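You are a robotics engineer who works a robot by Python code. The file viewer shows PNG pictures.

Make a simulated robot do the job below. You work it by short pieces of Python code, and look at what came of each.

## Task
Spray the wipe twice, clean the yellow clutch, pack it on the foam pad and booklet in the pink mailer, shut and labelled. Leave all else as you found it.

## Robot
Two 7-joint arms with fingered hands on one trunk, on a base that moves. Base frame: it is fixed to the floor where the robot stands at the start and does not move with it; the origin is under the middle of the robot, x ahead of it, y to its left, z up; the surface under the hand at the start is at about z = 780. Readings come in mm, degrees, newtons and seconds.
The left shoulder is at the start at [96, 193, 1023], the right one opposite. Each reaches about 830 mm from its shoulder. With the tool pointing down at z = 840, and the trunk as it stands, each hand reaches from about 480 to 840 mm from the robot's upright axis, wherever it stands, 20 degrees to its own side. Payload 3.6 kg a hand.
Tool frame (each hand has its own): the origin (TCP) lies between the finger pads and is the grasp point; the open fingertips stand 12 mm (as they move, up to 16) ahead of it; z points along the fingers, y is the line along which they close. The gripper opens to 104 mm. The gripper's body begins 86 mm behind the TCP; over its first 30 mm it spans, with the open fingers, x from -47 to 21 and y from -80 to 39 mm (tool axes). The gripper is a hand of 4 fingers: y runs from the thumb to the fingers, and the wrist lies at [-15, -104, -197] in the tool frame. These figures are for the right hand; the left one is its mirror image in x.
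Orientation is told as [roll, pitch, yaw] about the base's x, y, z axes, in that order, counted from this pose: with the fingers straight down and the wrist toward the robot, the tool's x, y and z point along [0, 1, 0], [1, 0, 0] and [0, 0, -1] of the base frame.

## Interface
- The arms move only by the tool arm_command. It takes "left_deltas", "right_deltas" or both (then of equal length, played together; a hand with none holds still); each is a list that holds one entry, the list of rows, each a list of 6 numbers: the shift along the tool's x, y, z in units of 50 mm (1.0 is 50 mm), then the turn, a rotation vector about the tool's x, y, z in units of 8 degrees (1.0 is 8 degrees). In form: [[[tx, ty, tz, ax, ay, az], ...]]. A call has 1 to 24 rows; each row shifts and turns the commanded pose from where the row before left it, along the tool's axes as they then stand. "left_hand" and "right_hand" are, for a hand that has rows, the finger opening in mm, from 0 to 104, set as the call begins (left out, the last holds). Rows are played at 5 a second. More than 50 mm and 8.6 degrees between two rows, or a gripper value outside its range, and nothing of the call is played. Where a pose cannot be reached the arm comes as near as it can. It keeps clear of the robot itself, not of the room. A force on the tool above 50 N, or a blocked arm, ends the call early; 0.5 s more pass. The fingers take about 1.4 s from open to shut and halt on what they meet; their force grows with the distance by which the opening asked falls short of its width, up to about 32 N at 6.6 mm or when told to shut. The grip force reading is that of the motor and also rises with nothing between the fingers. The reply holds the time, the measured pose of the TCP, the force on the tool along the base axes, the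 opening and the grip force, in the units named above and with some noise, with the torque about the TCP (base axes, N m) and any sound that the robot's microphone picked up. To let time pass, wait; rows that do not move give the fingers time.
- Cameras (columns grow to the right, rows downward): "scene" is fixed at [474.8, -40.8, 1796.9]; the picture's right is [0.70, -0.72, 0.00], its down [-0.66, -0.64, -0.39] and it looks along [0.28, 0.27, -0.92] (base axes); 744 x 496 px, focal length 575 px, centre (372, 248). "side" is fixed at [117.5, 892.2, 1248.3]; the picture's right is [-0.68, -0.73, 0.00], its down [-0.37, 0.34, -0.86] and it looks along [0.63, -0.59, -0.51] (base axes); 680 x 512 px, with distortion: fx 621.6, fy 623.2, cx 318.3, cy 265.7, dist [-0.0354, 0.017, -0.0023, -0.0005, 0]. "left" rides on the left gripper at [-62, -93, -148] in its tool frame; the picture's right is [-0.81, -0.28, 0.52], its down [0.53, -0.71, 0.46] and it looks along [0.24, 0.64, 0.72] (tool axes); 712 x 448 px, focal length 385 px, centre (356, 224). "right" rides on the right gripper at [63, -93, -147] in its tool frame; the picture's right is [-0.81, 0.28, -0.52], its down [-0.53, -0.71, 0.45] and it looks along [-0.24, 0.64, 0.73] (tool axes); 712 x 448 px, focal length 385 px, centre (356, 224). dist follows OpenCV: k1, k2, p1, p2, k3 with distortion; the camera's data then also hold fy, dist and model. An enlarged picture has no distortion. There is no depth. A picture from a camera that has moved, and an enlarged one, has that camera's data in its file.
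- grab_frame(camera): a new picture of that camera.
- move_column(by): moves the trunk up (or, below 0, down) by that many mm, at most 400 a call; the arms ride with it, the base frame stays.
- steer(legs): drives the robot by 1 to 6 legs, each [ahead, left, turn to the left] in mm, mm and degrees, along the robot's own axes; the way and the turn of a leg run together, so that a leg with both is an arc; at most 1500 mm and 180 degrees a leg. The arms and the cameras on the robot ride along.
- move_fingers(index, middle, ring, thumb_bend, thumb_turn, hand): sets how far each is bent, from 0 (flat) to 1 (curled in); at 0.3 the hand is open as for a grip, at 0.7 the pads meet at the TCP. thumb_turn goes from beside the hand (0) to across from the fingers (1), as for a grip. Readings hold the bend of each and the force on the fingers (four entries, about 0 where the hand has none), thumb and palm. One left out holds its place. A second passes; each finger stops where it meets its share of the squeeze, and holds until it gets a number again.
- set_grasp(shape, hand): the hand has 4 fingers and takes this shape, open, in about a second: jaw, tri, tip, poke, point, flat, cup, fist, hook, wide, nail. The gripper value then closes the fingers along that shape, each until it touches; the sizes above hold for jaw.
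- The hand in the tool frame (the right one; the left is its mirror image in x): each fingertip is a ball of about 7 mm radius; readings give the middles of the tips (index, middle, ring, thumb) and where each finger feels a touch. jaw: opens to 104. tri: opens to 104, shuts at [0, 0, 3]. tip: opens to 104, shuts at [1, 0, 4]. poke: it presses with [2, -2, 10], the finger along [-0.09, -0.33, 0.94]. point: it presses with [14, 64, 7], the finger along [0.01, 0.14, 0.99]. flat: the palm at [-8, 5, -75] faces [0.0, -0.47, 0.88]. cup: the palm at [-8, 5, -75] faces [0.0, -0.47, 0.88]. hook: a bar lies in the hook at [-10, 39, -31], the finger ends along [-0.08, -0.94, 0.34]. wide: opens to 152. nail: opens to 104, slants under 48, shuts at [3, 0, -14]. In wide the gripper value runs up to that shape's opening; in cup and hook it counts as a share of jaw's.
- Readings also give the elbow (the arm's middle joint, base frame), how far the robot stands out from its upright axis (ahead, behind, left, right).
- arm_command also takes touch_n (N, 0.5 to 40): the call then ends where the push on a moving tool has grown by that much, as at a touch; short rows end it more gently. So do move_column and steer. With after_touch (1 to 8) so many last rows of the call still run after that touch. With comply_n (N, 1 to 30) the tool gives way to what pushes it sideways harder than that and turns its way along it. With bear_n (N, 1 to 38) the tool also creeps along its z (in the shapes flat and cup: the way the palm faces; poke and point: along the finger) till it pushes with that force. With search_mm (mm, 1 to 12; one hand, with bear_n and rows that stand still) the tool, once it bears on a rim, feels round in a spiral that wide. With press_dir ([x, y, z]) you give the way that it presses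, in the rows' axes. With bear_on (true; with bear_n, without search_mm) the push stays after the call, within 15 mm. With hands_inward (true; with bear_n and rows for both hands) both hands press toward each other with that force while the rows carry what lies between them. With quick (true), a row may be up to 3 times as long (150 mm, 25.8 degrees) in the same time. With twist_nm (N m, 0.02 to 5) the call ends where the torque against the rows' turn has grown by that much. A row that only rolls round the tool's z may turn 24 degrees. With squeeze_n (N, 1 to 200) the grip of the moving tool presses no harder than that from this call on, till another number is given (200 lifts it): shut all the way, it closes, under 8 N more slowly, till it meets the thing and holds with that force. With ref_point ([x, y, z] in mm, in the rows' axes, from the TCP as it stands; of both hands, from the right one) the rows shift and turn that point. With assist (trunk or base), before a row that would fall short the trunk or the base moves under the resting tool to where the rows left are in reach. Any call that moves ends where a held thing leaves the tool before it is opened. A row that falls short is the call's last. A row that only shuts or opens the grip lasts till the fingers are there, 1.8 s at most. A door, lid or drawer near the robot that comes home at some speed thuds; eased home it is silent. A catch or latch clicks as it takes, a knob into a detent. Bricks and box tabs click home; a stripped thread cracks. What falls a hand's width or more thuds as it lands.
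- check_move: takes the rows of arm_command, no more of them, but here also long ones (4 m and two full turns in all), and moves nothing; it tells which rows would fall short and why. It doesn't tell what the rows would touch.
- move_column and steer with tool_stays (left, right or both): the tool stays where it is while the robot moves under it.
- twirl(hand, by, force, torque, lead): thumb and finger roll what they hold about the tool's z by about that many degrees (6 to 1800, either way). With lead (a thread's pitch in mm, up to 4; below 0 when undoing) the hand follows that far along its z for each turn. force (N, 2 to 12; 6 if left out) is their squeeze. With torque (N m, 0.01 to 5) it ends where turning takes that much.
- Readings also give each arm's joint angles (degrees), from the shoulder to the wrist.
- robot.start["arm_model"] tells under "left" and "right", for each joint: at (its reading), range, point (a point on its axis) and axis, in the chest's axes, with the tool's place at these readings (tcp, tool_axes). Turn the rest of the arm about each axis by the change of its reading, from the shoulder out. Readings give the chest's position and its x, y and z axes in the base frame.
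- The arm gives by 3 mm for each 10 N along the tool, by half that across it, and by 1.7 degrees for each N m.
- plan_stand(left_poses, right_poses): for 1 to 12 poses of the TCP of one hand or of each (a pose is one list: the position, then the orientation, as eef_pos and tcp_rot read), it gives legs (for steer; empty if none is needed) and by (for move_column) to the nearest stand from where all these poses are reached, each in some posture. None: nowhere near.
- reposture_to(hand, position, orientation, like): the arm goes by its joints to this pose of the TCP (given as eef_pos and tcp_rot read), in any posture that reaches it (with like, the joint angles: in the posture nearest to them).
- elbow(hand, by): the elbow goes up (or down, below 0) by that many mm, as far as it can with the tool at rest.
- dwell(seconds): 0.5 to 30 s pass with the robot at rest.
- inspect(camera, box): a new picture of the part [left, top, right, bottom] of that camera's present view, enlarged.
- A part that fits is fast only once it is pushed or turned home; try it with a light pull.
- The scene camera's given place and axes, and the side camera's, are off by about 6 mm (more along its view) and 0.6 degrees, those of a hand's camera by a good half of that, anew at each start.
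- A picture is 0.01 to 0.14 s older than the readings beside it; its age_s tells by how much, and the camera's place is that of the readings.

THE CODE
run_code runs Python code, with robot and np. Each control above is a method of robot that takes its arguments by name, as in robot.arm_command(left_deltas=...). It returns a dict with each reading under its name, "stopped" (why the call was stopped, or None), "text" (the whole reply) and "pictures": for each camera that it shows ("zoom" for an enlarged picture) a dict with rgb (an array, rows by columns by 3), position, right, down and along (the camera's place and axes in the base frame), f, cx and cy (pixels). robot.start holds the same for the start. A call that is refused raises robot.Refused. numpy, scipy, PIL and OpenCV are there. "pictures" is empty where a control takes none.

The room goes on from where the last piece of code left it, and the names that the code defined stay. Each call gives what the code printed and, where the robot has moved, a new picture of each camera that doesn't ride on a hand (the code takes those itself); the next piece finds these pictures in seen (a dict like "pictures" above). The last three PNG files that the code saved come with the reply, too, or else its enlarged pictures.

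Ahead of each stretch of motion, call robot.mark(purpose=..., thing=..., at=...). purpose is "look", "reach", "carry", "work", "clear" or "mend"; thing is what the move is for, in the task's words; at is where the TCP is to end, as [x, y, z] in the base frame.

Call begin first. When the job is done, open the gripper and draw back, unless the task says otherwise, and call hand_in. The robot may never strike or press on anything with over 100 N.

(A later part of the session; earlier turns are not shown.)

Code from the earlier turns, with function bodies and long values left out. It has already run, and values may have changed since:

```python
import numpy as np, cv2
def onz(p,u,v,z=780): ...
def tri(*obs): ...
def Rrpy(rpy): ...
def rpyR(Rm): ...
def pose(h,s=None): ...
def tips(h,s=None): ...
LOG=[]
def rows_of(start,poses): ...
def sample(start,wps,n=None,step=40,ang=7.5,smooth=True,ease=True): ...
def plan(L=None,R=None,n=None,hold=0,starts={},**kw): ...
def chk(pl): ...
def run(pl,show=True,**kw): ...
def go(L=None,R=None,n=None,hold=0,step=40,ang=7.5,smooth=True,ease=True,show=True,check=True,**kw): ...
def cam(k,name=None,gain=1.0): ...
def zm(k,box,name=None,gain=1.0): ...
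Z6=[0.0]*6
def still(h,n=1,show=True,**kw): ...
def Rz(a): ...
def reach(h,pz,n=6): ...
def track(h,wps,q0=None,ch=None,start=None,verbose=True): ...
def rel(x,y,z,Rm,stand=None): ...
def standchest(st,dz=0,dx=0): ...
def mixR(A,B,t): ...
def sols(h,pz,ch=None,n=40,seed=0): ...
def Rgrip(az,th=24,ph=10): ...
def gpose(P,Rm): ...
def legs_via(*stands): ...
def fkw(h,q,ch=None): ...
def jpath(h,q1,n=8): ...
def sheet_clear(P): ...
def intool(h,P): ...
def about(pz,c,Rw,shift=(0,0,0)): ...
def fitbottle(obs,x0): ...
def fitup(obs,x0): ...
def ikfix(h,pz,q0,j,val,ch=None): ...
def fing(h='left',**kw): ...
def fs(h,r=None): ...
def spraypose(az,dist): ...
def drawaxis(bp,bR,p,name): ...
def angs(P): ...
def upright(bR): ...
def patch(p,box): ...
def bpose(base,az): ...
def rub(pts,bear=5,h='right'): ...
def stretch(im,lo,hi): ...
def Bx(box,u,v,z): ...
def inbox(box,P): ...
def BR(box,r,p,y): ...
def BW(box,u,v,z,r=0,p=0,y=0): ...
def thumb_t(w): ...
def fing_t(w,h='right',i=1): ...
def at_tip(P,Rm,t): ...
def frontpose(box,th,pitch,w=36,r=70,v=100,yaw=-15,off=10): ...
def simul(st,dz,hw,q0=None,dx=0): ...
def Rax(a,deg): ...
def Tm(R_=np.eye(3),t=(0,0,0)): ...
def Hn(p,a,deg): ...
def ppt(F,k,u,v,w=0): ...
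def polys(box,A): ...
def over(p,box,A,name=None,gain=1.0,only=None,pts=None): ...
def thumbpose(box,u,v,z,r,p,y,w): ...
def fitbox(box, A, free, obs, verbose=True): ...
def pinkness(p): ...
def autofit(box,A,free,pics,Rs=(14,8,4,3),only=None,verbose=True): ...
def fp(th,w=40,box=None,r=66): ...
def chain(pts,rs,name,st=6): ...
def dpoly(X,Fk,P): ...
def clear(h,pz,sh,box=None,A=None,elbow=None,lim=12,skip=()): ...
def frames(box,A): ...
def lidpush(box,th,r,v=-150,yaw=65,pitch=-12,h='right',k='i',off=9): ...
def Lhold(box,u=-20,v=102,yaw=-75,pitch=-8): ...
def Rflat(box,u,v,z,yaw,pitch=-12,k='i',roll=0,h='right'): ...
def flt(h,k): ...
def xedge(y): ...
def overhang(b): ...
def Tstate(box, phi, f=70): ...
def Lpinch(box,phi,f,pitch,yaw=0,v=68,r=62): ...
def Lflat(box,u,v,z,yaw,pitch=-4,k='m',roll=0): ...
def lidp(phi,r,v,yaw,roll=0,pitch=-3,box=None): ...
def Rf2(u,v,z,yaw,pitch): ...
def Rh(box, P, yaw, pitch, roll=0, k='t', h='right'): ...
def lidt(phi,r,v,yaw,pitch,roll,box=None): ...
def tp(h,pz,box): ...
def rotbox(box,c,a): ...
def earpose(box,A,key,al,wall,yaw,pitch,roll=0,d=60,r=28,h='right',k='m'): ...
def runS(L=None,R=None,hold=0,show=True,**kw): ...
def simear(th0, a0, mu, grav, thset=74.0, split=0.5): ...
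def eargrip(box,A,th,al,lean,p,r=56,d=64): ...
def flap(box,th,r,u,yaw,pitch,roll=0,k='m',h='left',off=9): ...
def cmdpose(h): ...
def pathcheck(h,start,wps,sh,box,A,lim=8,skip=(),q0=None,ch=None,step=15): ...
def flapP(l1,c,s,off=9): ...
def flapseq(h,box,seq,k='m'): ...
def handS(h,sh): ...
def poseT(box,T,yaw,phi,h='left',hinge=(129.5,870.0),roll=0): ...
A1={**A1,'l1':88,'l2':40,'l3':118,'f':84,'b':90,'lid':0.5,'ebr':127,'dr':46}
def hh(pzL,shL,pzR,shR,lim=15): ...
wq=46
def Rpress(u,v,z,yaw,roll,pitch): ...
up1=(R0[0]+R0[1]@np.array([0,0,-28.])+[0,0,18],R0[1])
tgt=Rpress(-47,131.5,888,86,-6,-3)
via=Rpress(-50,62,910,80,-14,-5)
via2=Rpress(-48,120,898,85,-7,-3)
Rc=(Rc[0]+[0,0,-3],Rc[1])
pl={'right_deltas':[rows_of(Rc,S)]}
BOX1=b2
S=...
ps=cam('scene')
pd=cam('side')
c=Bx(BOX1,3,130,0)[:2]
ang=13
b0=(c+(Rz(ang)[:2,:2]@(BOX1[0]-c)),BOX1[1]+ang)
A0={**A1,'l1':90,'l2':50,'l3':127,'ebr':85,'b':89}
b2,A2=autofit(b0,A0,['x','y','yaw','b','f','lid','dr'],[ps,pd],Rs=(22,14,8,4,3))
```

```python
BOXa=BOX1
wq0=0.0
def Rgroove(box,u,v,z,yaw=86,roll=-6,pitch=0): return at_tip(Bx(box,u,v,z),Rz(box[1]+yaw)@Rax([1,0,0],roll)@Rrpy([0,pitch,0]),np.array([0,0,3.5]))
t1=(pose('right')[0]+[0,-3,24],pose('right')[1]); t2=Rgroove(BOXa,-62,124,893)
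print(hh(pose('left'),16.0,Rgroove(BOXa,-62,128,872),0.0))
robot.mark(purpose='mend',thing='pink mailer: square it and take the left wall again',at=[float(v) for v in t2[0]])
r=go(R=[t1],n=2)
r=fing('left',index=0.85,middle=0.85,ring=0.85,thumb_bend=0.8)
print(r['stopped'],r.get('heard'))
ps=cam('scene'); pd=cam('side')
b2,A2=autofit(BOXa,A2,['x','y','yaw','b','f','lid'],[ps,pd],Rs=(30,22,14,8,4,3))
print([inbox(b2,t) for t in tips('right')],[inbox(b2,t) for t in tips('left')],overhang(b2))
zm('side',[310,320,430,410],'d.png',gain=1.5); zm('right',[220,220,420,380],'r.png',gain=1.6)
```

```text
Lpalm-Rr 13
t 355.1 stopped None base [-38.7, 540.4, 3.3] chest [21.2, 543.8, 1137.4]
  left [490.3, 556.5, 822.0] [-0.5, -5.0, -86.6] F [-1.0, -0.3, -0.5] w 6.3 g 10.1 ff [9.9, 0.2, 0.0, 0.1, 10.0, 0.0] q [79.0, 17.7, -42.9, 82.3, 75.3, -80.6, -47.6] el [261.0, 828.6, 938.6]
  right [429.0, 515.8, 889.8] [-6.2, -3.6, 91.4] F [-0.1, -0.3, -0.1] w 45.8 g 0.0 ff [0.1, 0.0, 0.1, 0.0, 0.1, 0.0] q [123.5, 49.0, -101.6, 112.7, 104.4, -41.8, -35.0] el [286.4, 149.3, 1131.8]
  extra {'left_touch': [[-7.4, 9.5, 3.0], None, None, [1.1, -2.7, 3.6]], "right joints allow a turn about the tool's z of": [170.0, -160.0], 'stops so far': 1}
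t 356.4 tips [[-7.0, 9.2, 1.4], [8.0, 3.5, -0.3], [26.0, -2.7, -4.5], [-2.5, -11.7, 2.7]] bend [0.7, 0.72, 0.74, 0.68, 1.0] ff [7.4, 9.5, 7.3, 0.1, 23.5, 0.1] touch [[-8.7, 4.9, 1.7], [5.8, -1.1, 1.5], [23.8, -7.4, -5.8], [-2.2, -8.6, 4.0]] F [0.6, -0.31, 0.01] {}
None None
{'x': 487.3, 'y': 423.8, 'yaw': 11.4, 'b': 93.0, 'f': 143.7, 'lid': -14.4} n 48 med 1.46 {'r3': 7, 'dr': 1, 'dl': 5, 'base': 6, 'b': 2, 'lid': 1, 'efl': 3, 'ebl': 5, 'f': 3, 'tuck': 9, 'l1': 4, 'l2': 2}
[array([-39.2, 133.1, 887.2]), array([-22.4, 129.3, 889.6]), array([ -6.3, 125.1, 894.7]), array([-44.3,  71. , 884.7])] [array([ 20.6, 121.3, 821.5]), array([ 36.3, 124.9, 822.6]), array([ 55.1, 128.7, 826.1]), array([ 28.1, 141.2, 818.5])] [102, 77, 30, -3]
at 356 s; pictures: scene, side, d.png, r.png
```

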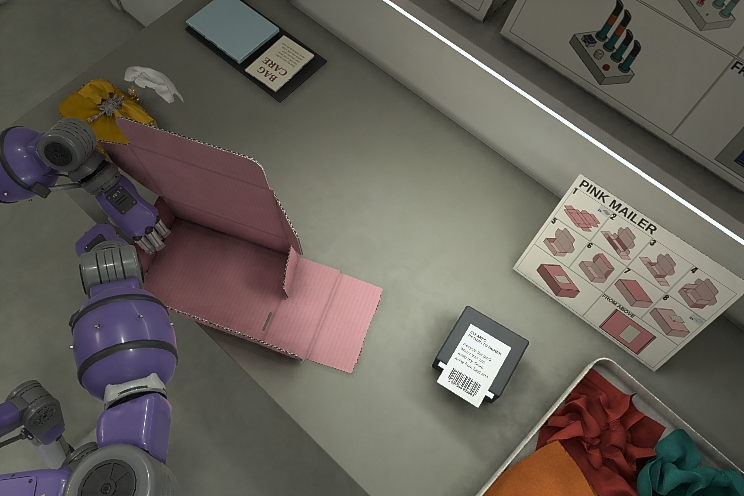

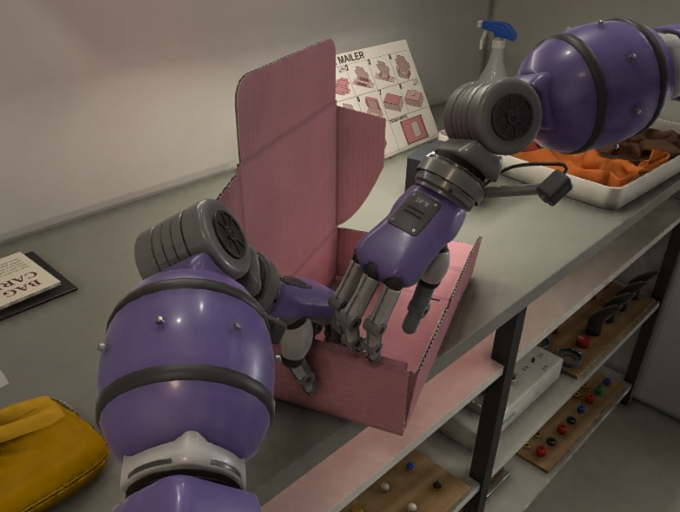

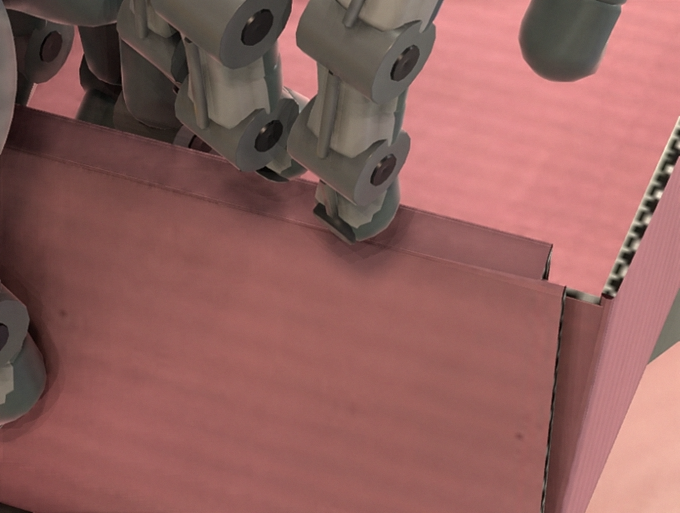

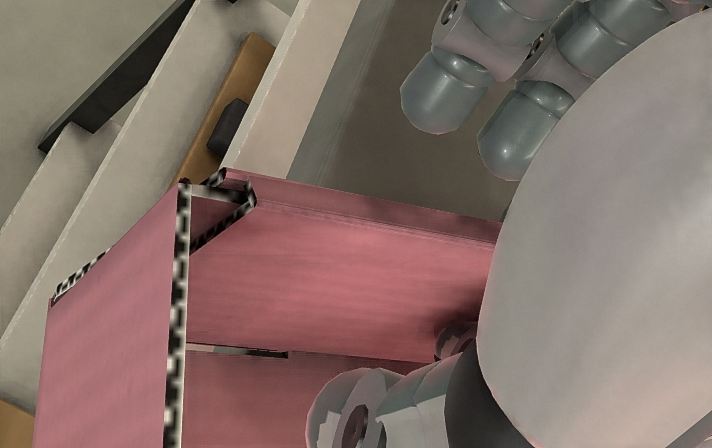

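```python
c=Bx(BOXa,3,130,0)[:2]; ang=20; b0=(c+(Rz(ang)[:2,:2]@(BOXa[0]-c)),BOXa[1]+ang)
A0={**A1,'l1':90,'l2':50,'l3':127,'ebr':82,'b':90,'f':84,'lid':0,'dr':42}
b2,A2=autofit(b0,A0,['x','y','yaw','b','f','lid'],[ps,pd],Rs=(22,14,8,4,3))
print([inbox(b2,t) for t in tips('right')],[inbox(b2,t) for t in tips('left')],overhang(b2))
over(zm('scene',[100,110,390,400]),b2,A2,'a.png',gain=1.3)
z1=zm('side',[310,320,430,410]); z2=zm('right',[220,220,420,380])
```

```text
{'x': 533.1, 'y': 436.8, 'yaw': 24.1, 'b': 87.1, 'f': 85.9, 'lid': 2.9} n 219 med 1.02 {'r3': 30, 'dr': 22, 'r2': 2, 'l3': 1, 'r1': 12, 'dl': 13, 'ebr': 2, 'base': 27, 'efr': 16, 'b': 1, 'lid': 7, 'f': 23, 'tuck': 51, 'l1': 10, 'l2': 2}
[array([-56. , 145.4, 887.2]), array([-40.5, 137.9, 889.6]), array([-25.7, 130.3, 894.7]), array([-74.6,  85.9, 884.7])] [array([ -0.2, 120.6, 821.5]), array([ 15.9, 120.6, 822.6]), array([ 35. , 120.2, 826.1]), array([ 11.4, 138.3, 818.5])] [114, 53, -50, -118]
at 356 s; pictures: a.png
```

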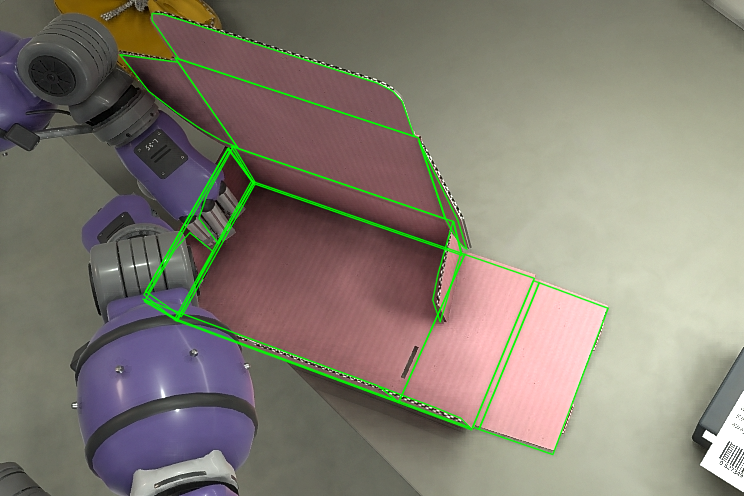

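```python
b3,A3=autofit(b2,A2,['x','y','yaw','roll','pitch','dz','b','f','lid'],[ps,pd],Rs=(8,4,3))
for a,b in (((551,244),(254,196)),((565,287),(223,170))):
    X,e=tri((z1,*a),(z2,*b)); print(inbox(b2,X),inbox(b3,X),e)
print([inbox(b3,t) for t in tips('left')])
for yaw,roll,pitch in ((86,-6,0),(80,-8,0)):
    g=Rgroove(b2,-60,128.5,872,yaw,roll,pitch); print(rpyR(g[1]),hh(pose('left'),16.0,g,0.0),[inbox(b2,g[0]+g[1]@t) for t in [fing_t(0,'right',i) for i in range(3)]+[thumb_t(0)]])
    q,pts=track('right',[g]); chk(plan(R=[g]))
```

```text
{'x': 532.8, 'y': 437.3, 'yaw': 24.1, 'roll': 0.2, 'pitch': 0.7, 'dz': 0.4, 'b': 86.3, 'f': 87.0, 'lid': 3.2} n 224 med 0.97 {'r3': 29, 'dr': 23, 'r2': 2, 'l3': 2, 'r1': 11, 'dl': 14, 'ebr': 2, 'base': 31, 'efr': 17, 'b': 1, 'lid': 6, 'ebl': 2, 'f': 22, 'tuck': 51, 'l1': 9, 'l2': 2}
[-85.6 124.8 868.6] [-85.4 124.2 868.6] [0.7, 0.7]
[-89.9 130.2 864.9] [-89.7 129.6 864.9] [0.6, 0.6]
[array([ -0. , 119.9, 821.5]), array([ 16.1, 119.9, 822.6]), array([ 35.2, 119.5, 826.1]), array([ 11.6, 137.7, 818.5])]
[ -6.    0.  110.1] Lpalm-Rr 23 [array([-65.8, 136.2, 871.4]), array([-48.7, 134.3, 872.1]), array([-32. , 134.6, 877.9]), array([-60.6, 120.5, 872.3])]
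right q [120.2  41.2 -98.7 103.4 114.2 -52.8 -57.6] err 0.0 0.0 elbow [ 312.1  182.5 1118.8] wrist [ 456.   429.4 1073.2]
4 rows: every row is in reach
right fingertips at the last pose, as now bent (base frame): [[409.0, 555.0, 871.0], [425.0, 561.0, 874.0], [440.0, 567.0, 879.0], [435.0, 500.0, 873.0]]
[ -8.    0.  104.1] Lpalm-Rr 20 [array([-64.9, 136.8, 871.2]), array([-48.2, 133.1, 872.5]), array([-31.7, 131.6, 878.9]), array([-61.4, 120.6, 872.3])]
right q [ 121.6   43.3 -100.6  108.   108.2  -47.2  -48.6] err 0.0 0.0 elbow [ 305.8  173.  1123.8] wrist [ 438.6  425.1 1072.9]
2 rows: every row is in reach
right fingertips at the last pose, as now bent (base frame): [[412.0, 557.0, 871.0], [428.0, 561.0, 874.0], [444.0, 565.0, 880.0], [433.0, 499.0, 873.0]]
at 356 s; pictures: scene, side
```

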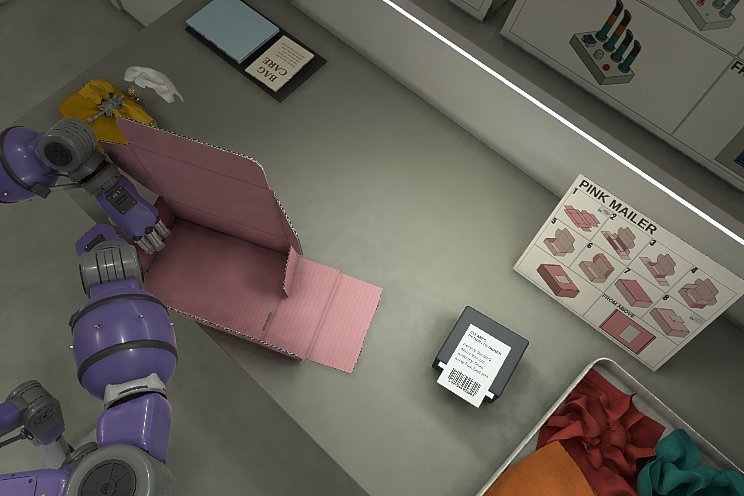

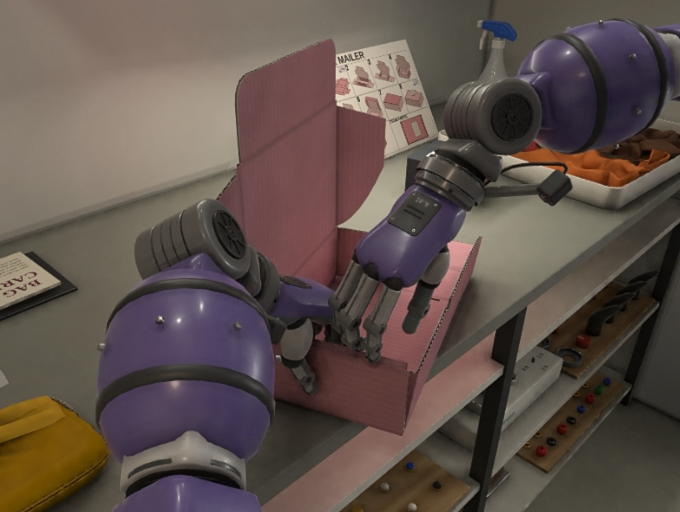

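```python
BOX1=b2
g=lambda z: Rgroove(BOX1,-53,127,z,87,-5,0)
print(hh(pose('left'),16.0,g(868),0.0))
robot.mark(purpose='work',thing='pink mailer: press the top of the left wall down',at=[float(v) for v in g(872)[0]])
L0=pose('left')
r=go(L=[(L0[0]+[0,0,-7],L0[1])],R=[g(890),g(884)],n=5,right_hand=0)
print([inbox(BOX1,t) for t in tips('right')],r.get('heard'))
zm('side',[310,320,430,410],'d.png',gain=1.5); zm('right',[220,220,420,380],'r.png',gain=1.6)
```

```text
Lpalm-Rr 16
t 357.9 stopped None base [-38.7, 540.4, 3.3] chest [19.8, 544.4, 1139.2]
  left [489.8, 555.3, 821.7] [-0.4, -4.9, -87.1] F [0.2, 1.9, 9.4] w 6.0 g 25.2 ff [7.7, 9.2, 7.4, 0.1, 26.1, 0.2] q [78.8, 17.4, -43.1, 81.5, 75.3, -80.4, -48.5] el [260.0, 827.4, 939.7]
  right [430.4, 530.9, 888.4] [-4.8, 0.1, 111.2] F [0.3, -0.3, -0.8] w 8.9 g 0.1 ff [0.0, 0.0, 0.0, 0.0, 0.0, 0.1] q [120.4, 39.9, -97.0, 100.3, 116.7, -56.6, -59.4] el [314.8, 191.8, 1121.5]
  extra {'left_touch': [[-7.9, 5.2, 1.9], [6.3, -1.0, 2.2], [24.2, -8.0, -6.8], [-1.8, -7.6, 3.7]], "left joints allow a turn about the tool's z of": [80.0, -70.0], "right joints allow a turn about the tool's z of": [190.0, -140.0], 'stops so far': 1}
[array([-60.3, 136.3, 883.3]), array([-43. , 139.3, 884.3]), array([-26.6, 136.8, 890.7]), array([-56.1, 112.7, 885.2])] None
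at 358 s; pictures: scene, side, d.png, r.png
```

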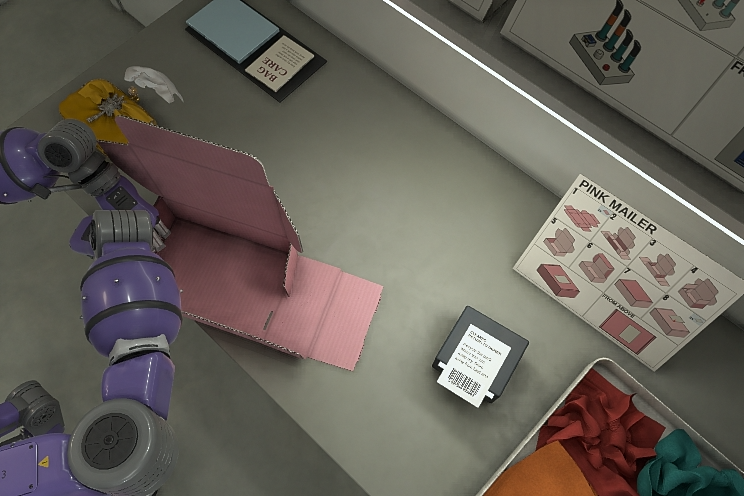

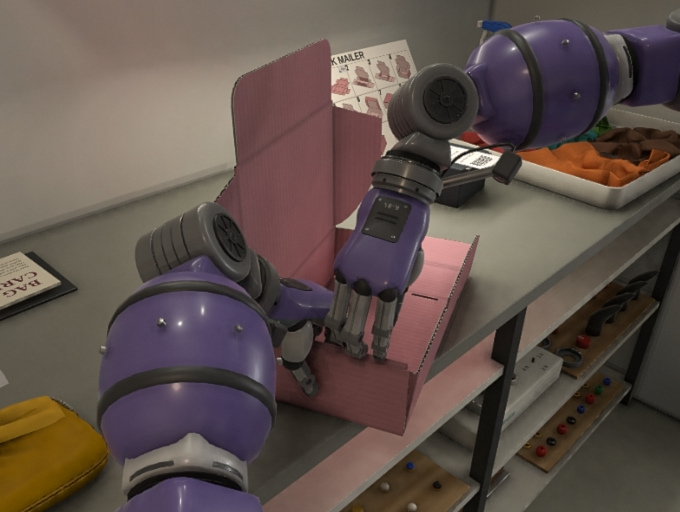

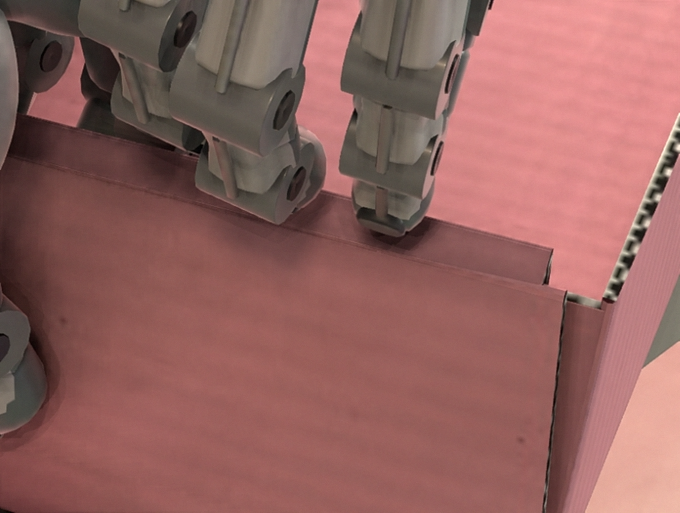

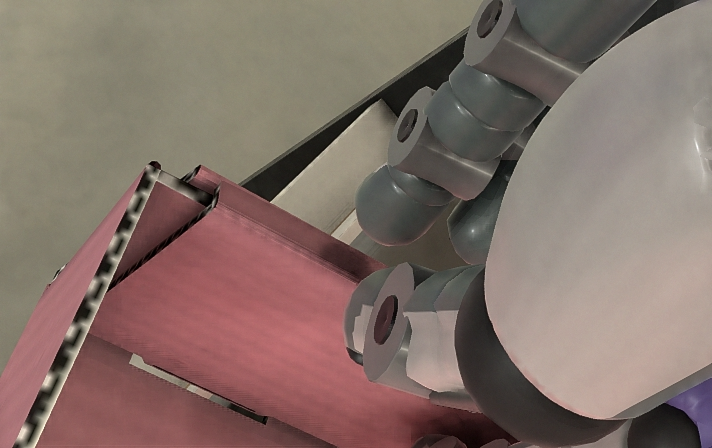

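```python
S=[g(z) for z in (880,876,872,868,864,860,856)]
r=runS(R=S,touch_n=28,hold=0)
fs('left'); fs('right'); print([inbox(BOX1,t) for t in tips('right')],r.get('heard'))
zm('side',[310,320,430,410],'d.png',gain=1.5); zm('right',[220,220,420,380],'r.png',gain=1.6)
```

```text
t 360.0 stopped stopped in row 7 (right hand): the force on the tool changed by as much as was asked; the commanded pose now lies on the row's line, as far along as the tool got base [-38.6, 540.4, 3.3] chest [20.1, 544.3, 1139.0]
  left [491.6, 555.5, 821.1] [-0.5, -4.8, -87.1] F [0.7, -0.6, 2.4] w 6.4 g 24.4 ff [8.7, 8.9, 7.1, 0.0, 24.0, 0.1] q [79.0, 17.3, -43.1, 81.2, 75.3, -80.6, -48.5] el [262.1, 823.1, 941.6]
  right [434.3, 532.7, 878.2] [-5.4, -0.1, 111.0] F [0.4, 1.0, 4.7] w 0.1 g 4.6 ff [0.0, 0.1, 0.1, 0.1, 0.0, 0.0] q [118.5, 39.7, -96.1, 99.7, 115.3, -56.0, -60.0] el [317.0, 191.4, 1115.8]
  extra {'left_touch': [[-7.6, 4.4, 1.2], [5.7, -0.5, 2.3], [24.1, -7.6, -6.4], [-1.9, -8.2, 4.0]], "right joints allow a turn about the tool's z of": [190.0, -140.0], 'stops so far': 1, 'stopped in row 7 (right hand)': "the force on the tool changed by as much as was asked; the commanded pose now lies on the row's line, as far along as the tool got"}
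t 360.0 tips [[-7.0, 9.2, 1.4], [8.0, 3.5, -0.3], [25.5, -4.0, -5.7], [-4.3, -12.0, 3.2]] bend [0.7, 0.72, 0.74, 0.68, 1.0] ff [8.7, 8.9, 7.1, 0.0, 24.0, 0.1] touch [[-7.6, 4.4, 1.2], [5.7, -0.5, 2.3], [24.1, -7.6, -6.4], [-1.9, -8.2, 4.0]] F None {}
t 360.0 tips [[5.0, 0.3, 3.0], [-11.8, 1.0, 2.5], [-27.1, 2.7, -0.3], [-2.3, -4.5, 1.5]] bend [0.7, 0.72, 0.71, 0.7, 1.0] ff [0.0, 0.1, 0.1, 0.1, 0.0, 0.0] touch None F None {}
[array([-55.7, 128.5, 874.7]), array([-39.1, 128.3, 876.8]), array([-24. , 129.2, 881.1]), array([-48.9, 123.3, 876.9])] None
at 360 s; pictures: scene, side, d.png, r.png
```

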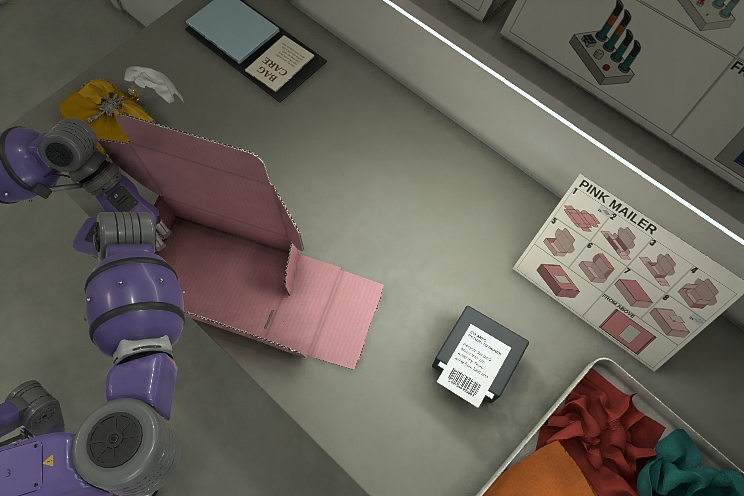

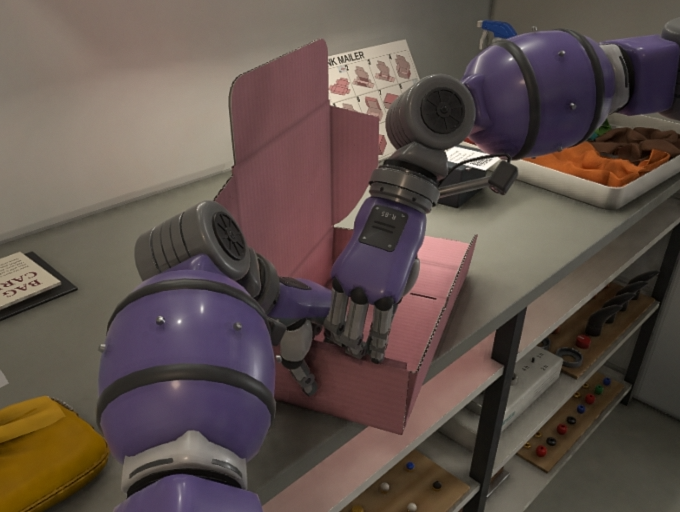

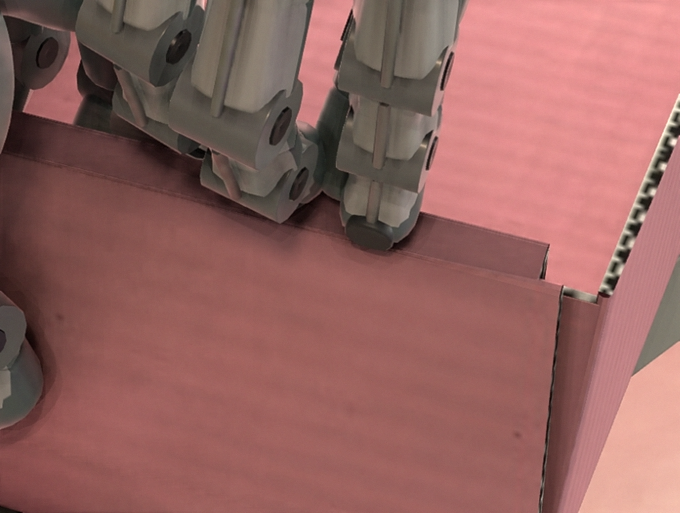

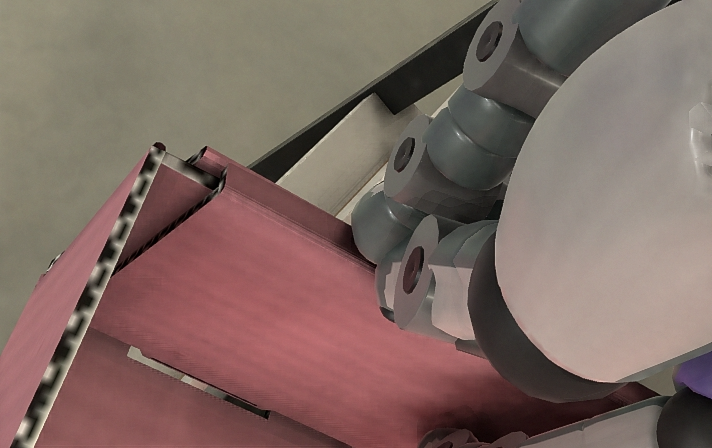

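```python
r=still('left',n=3,squeeze_n=7)
fs('left')
zm('right',[240,300,320,350],'r.png',gain=1.8)
```

```text
t 361.0 stopped None base [-38.7, 540.4, 3.3] chest [20.1, 544.3, 1139.2]
  left [491.8, 555.4, 820.9] [-0.5, -4.8, -87.1] F [3.0, -1.5, 2.3] w 7.7 g 10.8 ff [3.4, 3.4, 4.7, 0.0, 10.1, 0.1] q [79.0, 17.3, -43.1, 81.2, 75.3, -80.5, -48.6] el [262.1, 823.1, 941.6]
  right [434.3, 532.1, 878.1] [-5.5, -0.2, 111.2] F [-1.9, 1.9, 5.7] w 0.1 g 4.8 ff [0.0, 9.0, 0.0, 0.1, 0.0, 0.0] q [118.4, 39.8, -96.1, 99.8, 115.4, -56.0, -60.0] el [316.8, 189.8, 1112.8]
  extra {'left_mean force': [1.2, -0.68, 2.43], 'left_touch': [[-9.2, 4.9, 1.6], [5.9, -1.1, -1.3], [23.3, -7.7, -6.3], [-1.9, -8.0, 3.8]], 'right_mean force': [-1.17, 1.4, 5.43], 'right_touch': [None, [-7.9, -0.8, 7.3], None, None], "left joints allow a turn about the tool's z of": [80.0, -80.0], 'stops so far': 1}
t 361.0 tips [[-7.2, 9.9, 2.0], [8.0, 3.5, -0.3], [26.0, -2.3, -5.4], [-4.2, -12.9, 3.3]] bend [0.7, 0.72, 0.74, 0.67, 1.0] ff [3.4, 3.4, 4.7, 0.0, 10.1, 0.1] touch [[-9.2, 4.9, 1.6], [5.9, -1.1, -1.3], [23.3, -7.7, -6.3], [-1.9, -8.0, 3.8]] F [1.2, -0.68, 2.43] {}
at 361 s; pictures: scene, side, r.png
```

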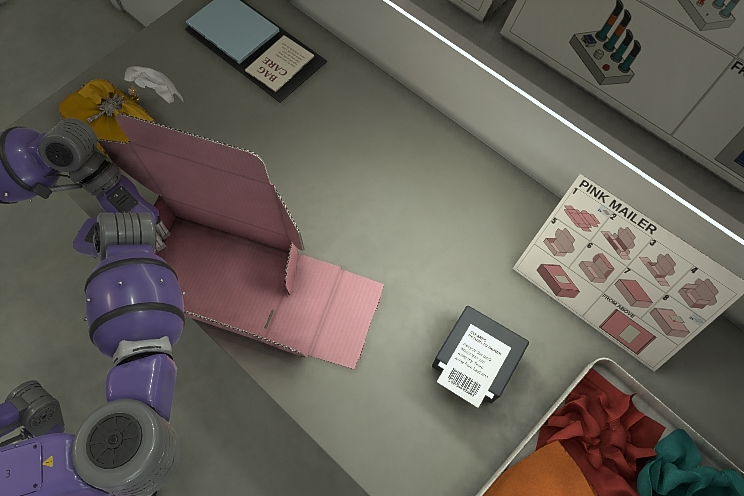

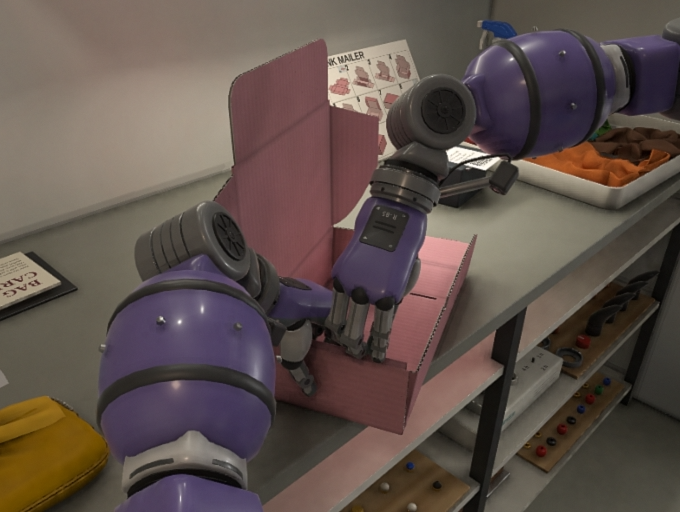

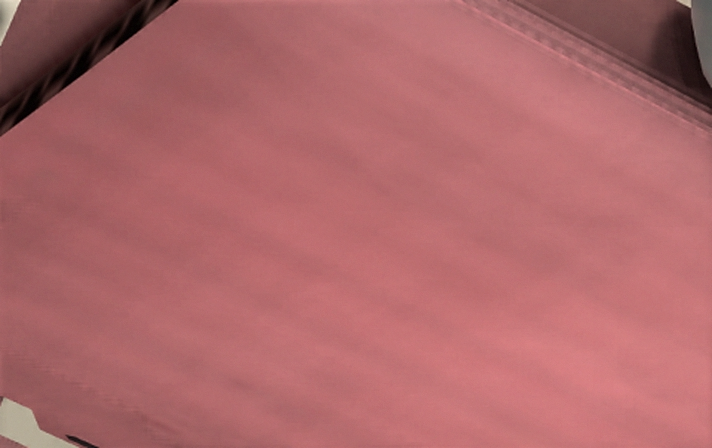

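```python
zs=zm('right',[232,330,312,380],'r.png',gain=1.8)
cam('right','r2.png',gain=1.6)
```

```text
at 361 s; pictures: r.png, r2.png
```

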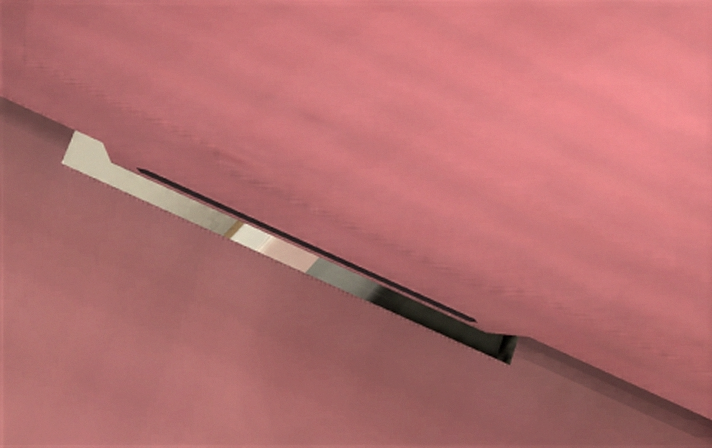

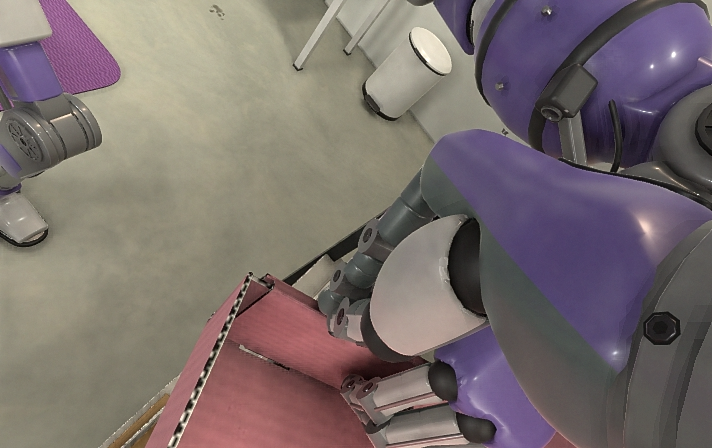

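```python
R0=pose('right'); S=[(R0[0]+Rz(BOX1[1])@np.array([3,0,0.]),R0[1])]
dn=[float(v) for v in R0[1].T@np.array([0,0,-1.])]
r=run({'right_deltas':[rows_of(R0,S)+[Z6]*7]},bear_n=36,press_dir=dn)
fs('left'); fs('right'); print([inbox(BOX1,t) for t in tips('right')],r.get('heard'))
zm('side',[310,320,430,410],'d.png',gain=1.5); zm('right',[220,260,380,400],'r.png',gain=1.7)
```

```text
t 363.1 stopped None base [-38.7, 540.5, 3.3] chest [18.5, 543.6, 1138.0]
  left [489.4, 556.2, 820.7] [-0.4, -4.6, -86.8] F [3.1, 1.2, 0.1] w 8.1 g 10.6 ff [4.0, 3.1, 4.0, 0.0, 10.4, 0.0] q [78.9, 17.4, -43.1, 81.1, 75.2, -80.4, -48.6] el [260.3, 826.0, 941.3]
  right [434.2, 533.4, 875.7] [-5.7, -0.4, 111.0] F [-5.0, -1.5, 35.2] w 0.1 g 18.0 ff [0.0, 24.9, 0.0, 0.0, 30.5, 0.0] q [117.5, 39.3, -95.7, 99.0, 114.8, -55.7, -60.3] el [317.7, 195.7, 1112.8]
  extra {'left_mean force': [4.63, -0.57, 0.55], 'left_touch': [[-9.0, 5.7, 2.2], [5.7, -0.5, -1.2], [23.5, -7.8, -5.8], [-2.5, -7.5, 3.0]], 'right_mean force': [-7.24, -1.74, 31.58], 'right_touch': [None, [-6.7, -3.2, 7.8], None, [-1.4, -5.0, 6.4]], "right joints allow a turn about the tool's z of": [190.0, -140.0], 'stops so far': 1}
t 363.1 tips [[-7.2, 9.9, 2.0], [8.0, 3.5, -0.3], [26.0, -2.3, -5.4], [-4.2, -12.9, 3.3]] bend [0.7, 0.72, 0.74, 0.67, 1.0] ff [4.0, 3.1, 4.0, 0.0, 10.4, 0.0] touch [[-9.0, 5.7, 2.2], [5.7, -0.5, -1.2], [23.5, -7.8, -5.8], [-2.5, -7.5, 3.0]] F [4.63, -0.57, 0.55] {}
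t 363.1 tips [[7.9, -2.3, 2.9], [-10.7, -0.2, 1.1], [-28.3, -1.7, -0.3], [-0.8, -4.7, 2.4]] bend [0.71, 0.72, 0.72, 0.71, 1.0] ff [0.0, 24.9, 0.0, 0.0, 30.5, 0.0] touch [None, [-6.7, -3.2, 7.8], None, [-1.4, -5.0, 6.4]] F [-7.24, -1.74, 31.58] {}
[array([-58.6, 126.7, 872. ]), array([-40.1, 127.8, 875.7]), array([-22.9, 125.4, 878.8]), array([-50.1, 123.9, 873.4])] None
at 363 s; pictures: scene, side, d.png, r.png
```

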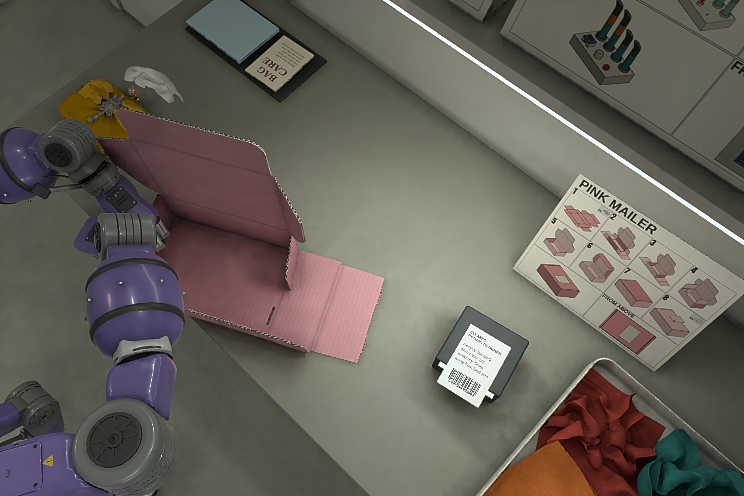

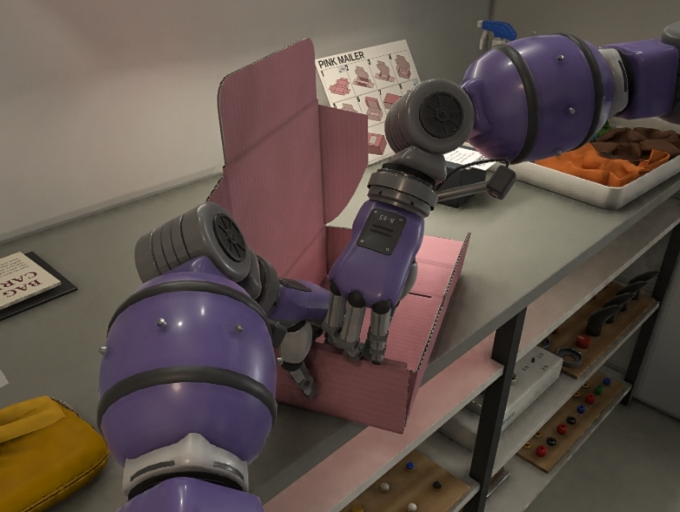

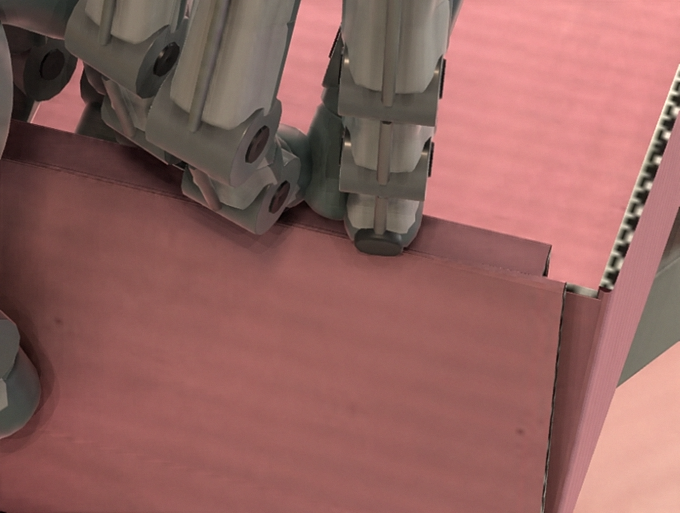

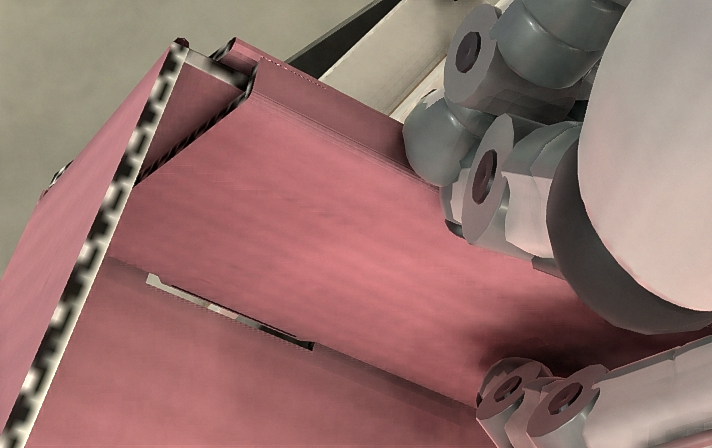

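```python
zs=zm('right',[240,335,300,375],'r.png',gain=1.8)
zt=zm('right',[245,262,295,297],'r2.png',gain=1.8)
zl=zm('left',[420,40,600,200],'l.png',gain=1.8)
b3,A3=autofit(BOX1,{**A0},['x','y','yaw','roll','pitch','dz','b','f','lid'],[cam('scene'),cam('side')],Rs=(14,8,4,3))
```

```text
{'x': 539.2, 'y': 439.5, 'yaw': 26.9, 'roll': -0.3, 'pitch': 1.3, 'dz': -0.6, 'b': 84.0, 'f': 82.5, 'lid': 2.5} n 231 med 0.89 {'r3': 31, 'dr': 24, 'r2': 2, 'l3': 1, 'r1': 12, 'dl': 14, 'ebr': 4, 'base': 23, 'efr': 19, 'b': 2, 'lid': 4, 'efl': 1, 'ebl': 1, 'f': 30, 'tuck': 52, 'l1': 9, 'l2': 2}
at 363 s; pictures: r.png, r2.png, l.png
```

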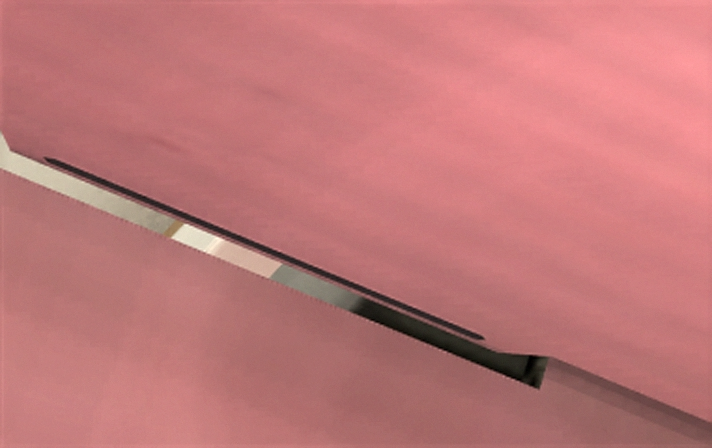

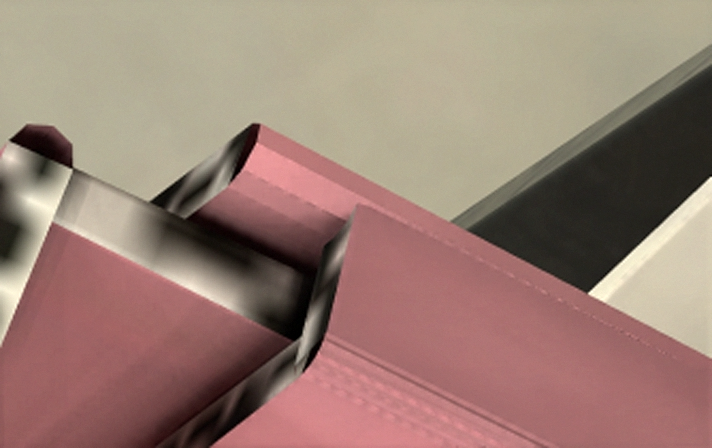

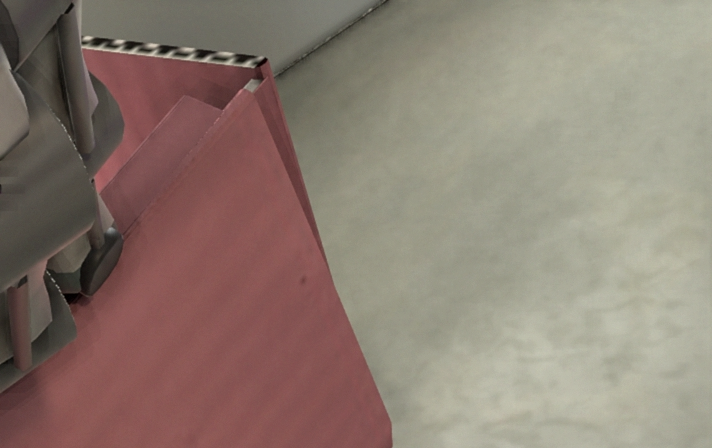

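```python
print([ (l.get('time'),k,v) for l in LOG for k,v in l.items() if ('heard' in k or 'sound' in k)][-5:])
r=still('left',n=3,squeeze_n=3)
fs('left'); fs('right')
zs=zm('right',[236,335,296,375],'r.png',gain=1.8)
zt=zm('right',[245,262,295,297],'r2.png',gain=1.8)
zm('scene',[255,225,325,345],'a.png',gain=1.4)
```

```text
[(88.5, 'heard', 'click'), (93.6, 'heard', 'click')]
t 364.4 stopped None base [-38.7, 540.4, 3.3] chest [18.5, 543.6, 1138.0]
  left [489.2, 555.9, 821.0] [-0.3, -4.7, -86.9] F [3.3, 0.3, -0.4] w 9.5 g 5.7 ff [2.3, 1.8, 1.9, 0.0, 5.2, 0.0] q [78.8, 17.4, -43.1, 81.2, 75.2, -80.3, -48.5] el [260.3, 826.0, 941.3]
  right [434.2, 533.3, 875.3] [-5.5, -0.4, 110.9] F [-5.5, -1.5, 33.6] w 0.1 g 27.9 ff [0.0, 24.3, 0.1, 0.1, 0.0, 0.1] q [117.5, 39.2, -95.7, 98.8, 114.9, -55.8, -60.3] el [317.7, 195.7, 1112.8]
  extra {'left_mean force': [3.03, 0.81, 0.6], 'left_touch': [[-8.6, 5.5, 2.0], [4.6, -1.7, -1.4], [22.0, -8.2, -6.3], [-2.0, -7.8, 4.1]], 'right_mean force': [-4.78, -1.14, 34.28], 'right_touch': [None, [-6.9, -3.2, 5.4], None, None], "left joints allow a turn about the tool's z of": [80.0, -100.0], 'stops so far': 1}
t 364.4 tips [[-7.2, 11.2, 2.1], [8.0, 3.5, -0.3], [23.6, -3.6, -5.1], [-4.1, -13.8, 3.8]] bend [0.7, 0.72, 0.74, 0.67, 0.99] ff [2.3, 1.8, 1.9, 0.0, 5.2, 0.0] touch [[-8.6, 5.5, 2.0], [4.6, -1.7, -1.4], [22.0, -8.2, -6.3], [-2.0, -7.8, 4.1]] F [3.03, 0.81, 0.6] {}
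t 364.4 tips [[6.3, -2.5, 2.4], [-11.3, -1.0, 0.1], [-28.3, -1.7, -0.3], [-3.0, -3.8, 1.8]] bend [0.72, 0.73, 0.72, 0.72, 1.0] ff [0.0, 24.3, 0.1, 0.1, 0.0, 0.1] touch [None, [-6.9, -3.2, 5.4], None, None] F [-4.78, -1.14, 34.28] {}
at 364 s; pictures: scene, side, r.png, r2.png, a.png
```

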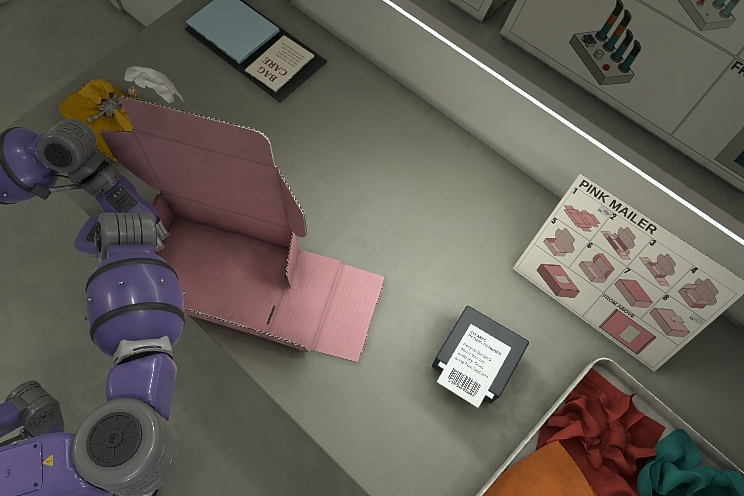

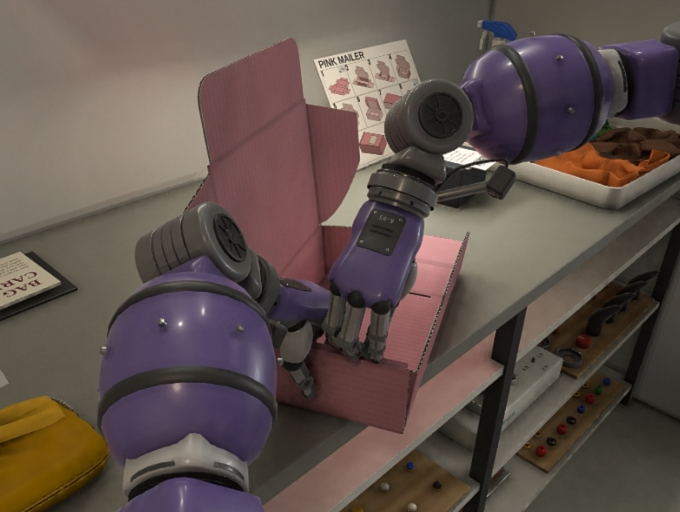

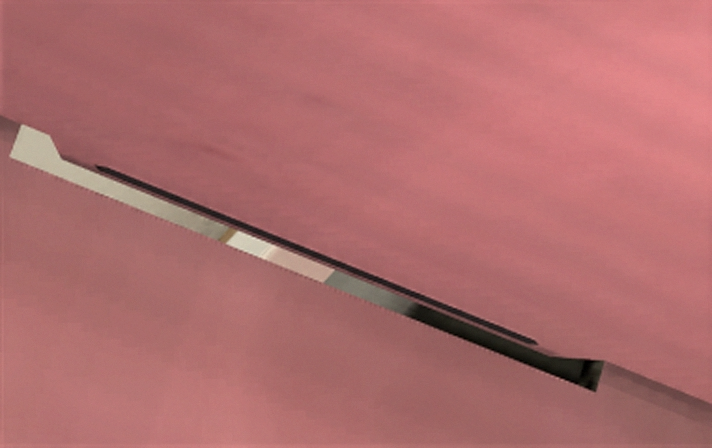

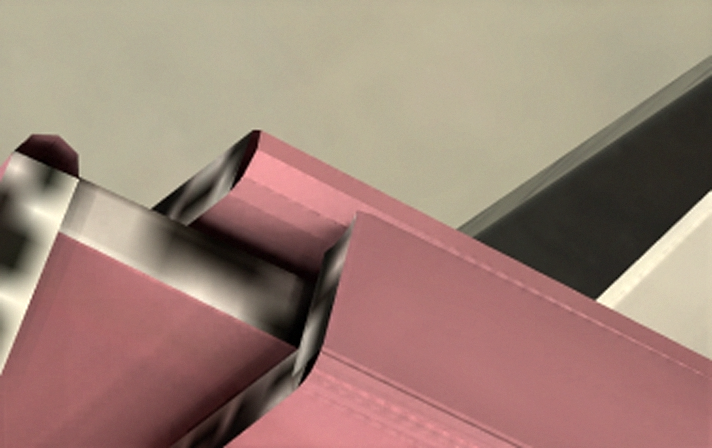

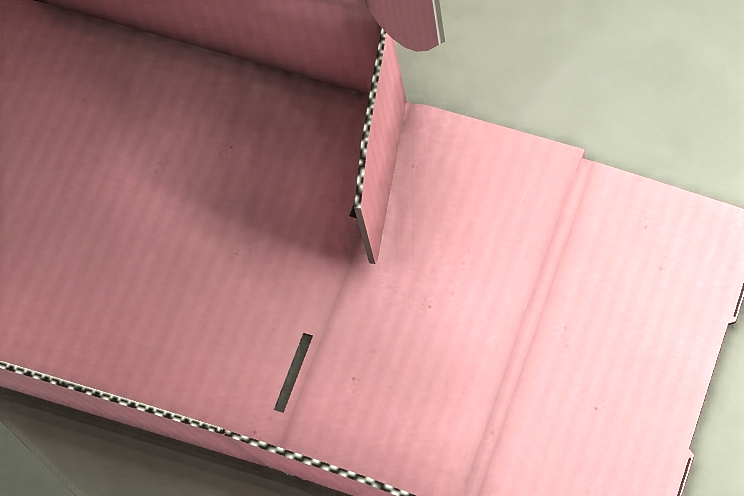

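```python
ps=cam('scene'); pd=cam('side')
b3,A3=autofit(b3,{**A3,'b':81,'lid':0,'pitch':0,'roll':0,'dz':0},['x','y','yaw','b','f','lid','dr'],[ps,pd],Rs=(14,8,4,3))
b4,A4=autofit(b3,A3,['x','y','yaw','roll','pitch','dz','b','f','lid'],[ps,pd],Rs=(8,4,3))
zA=zm('scene',[255,300,295,330],'a.png',gain=1.3)
zB=zm('side',[300,200,400,290]); over(zB,b3,{**A3,'ebr':84},'b.png',gain=1.5,only=['b','ebr','base','lid'])
zm('scene',[140,175,200,235],'c.png',gain=1.8)
```

```text
{'x': 539.0, 'y': 441.4, 'yaw': 27.2, 'b': 82.1, 'f': 80.6, 'lid': 2.0, 'dr': 40.5} n 218 med 1.1 {'r3': 27, 'dr': 22, 'r2': 2, 'l3': 1, 'r1': 13, 'dl': 18, 'ebr': 6, 'base': 22, 'efr': 16, 'b': 3, 'lid': 3, 'efl': 1, 'ebl': 1, 'f': 20, 'tuck': 52, 'l1': 9, 'l2': 2}
{'x': 539.2, 'y': 440.7, 'yaw': 27.0, 'roll': -0.4, 'pitch': 1.1, 'dz': 0.2, 'b': 80.9, 'f': 82.4, 'lid': 2.3} n 233 med 0.84 {'r3': 31, 'dr': 27, 'r2': 2, 'l3': 1, 'r1': 13, 'dl': 18, 'ebr': 6, 'base': 21, 'efr': 15, 'b': 3, 'lid': 4, 'efl': 1, 'ebl': 1, 'f': 27, 'tuck': 52, 'l1': 9, 'l2': 2}
at 364 s; pictures: a.png, b.png, c.png
```

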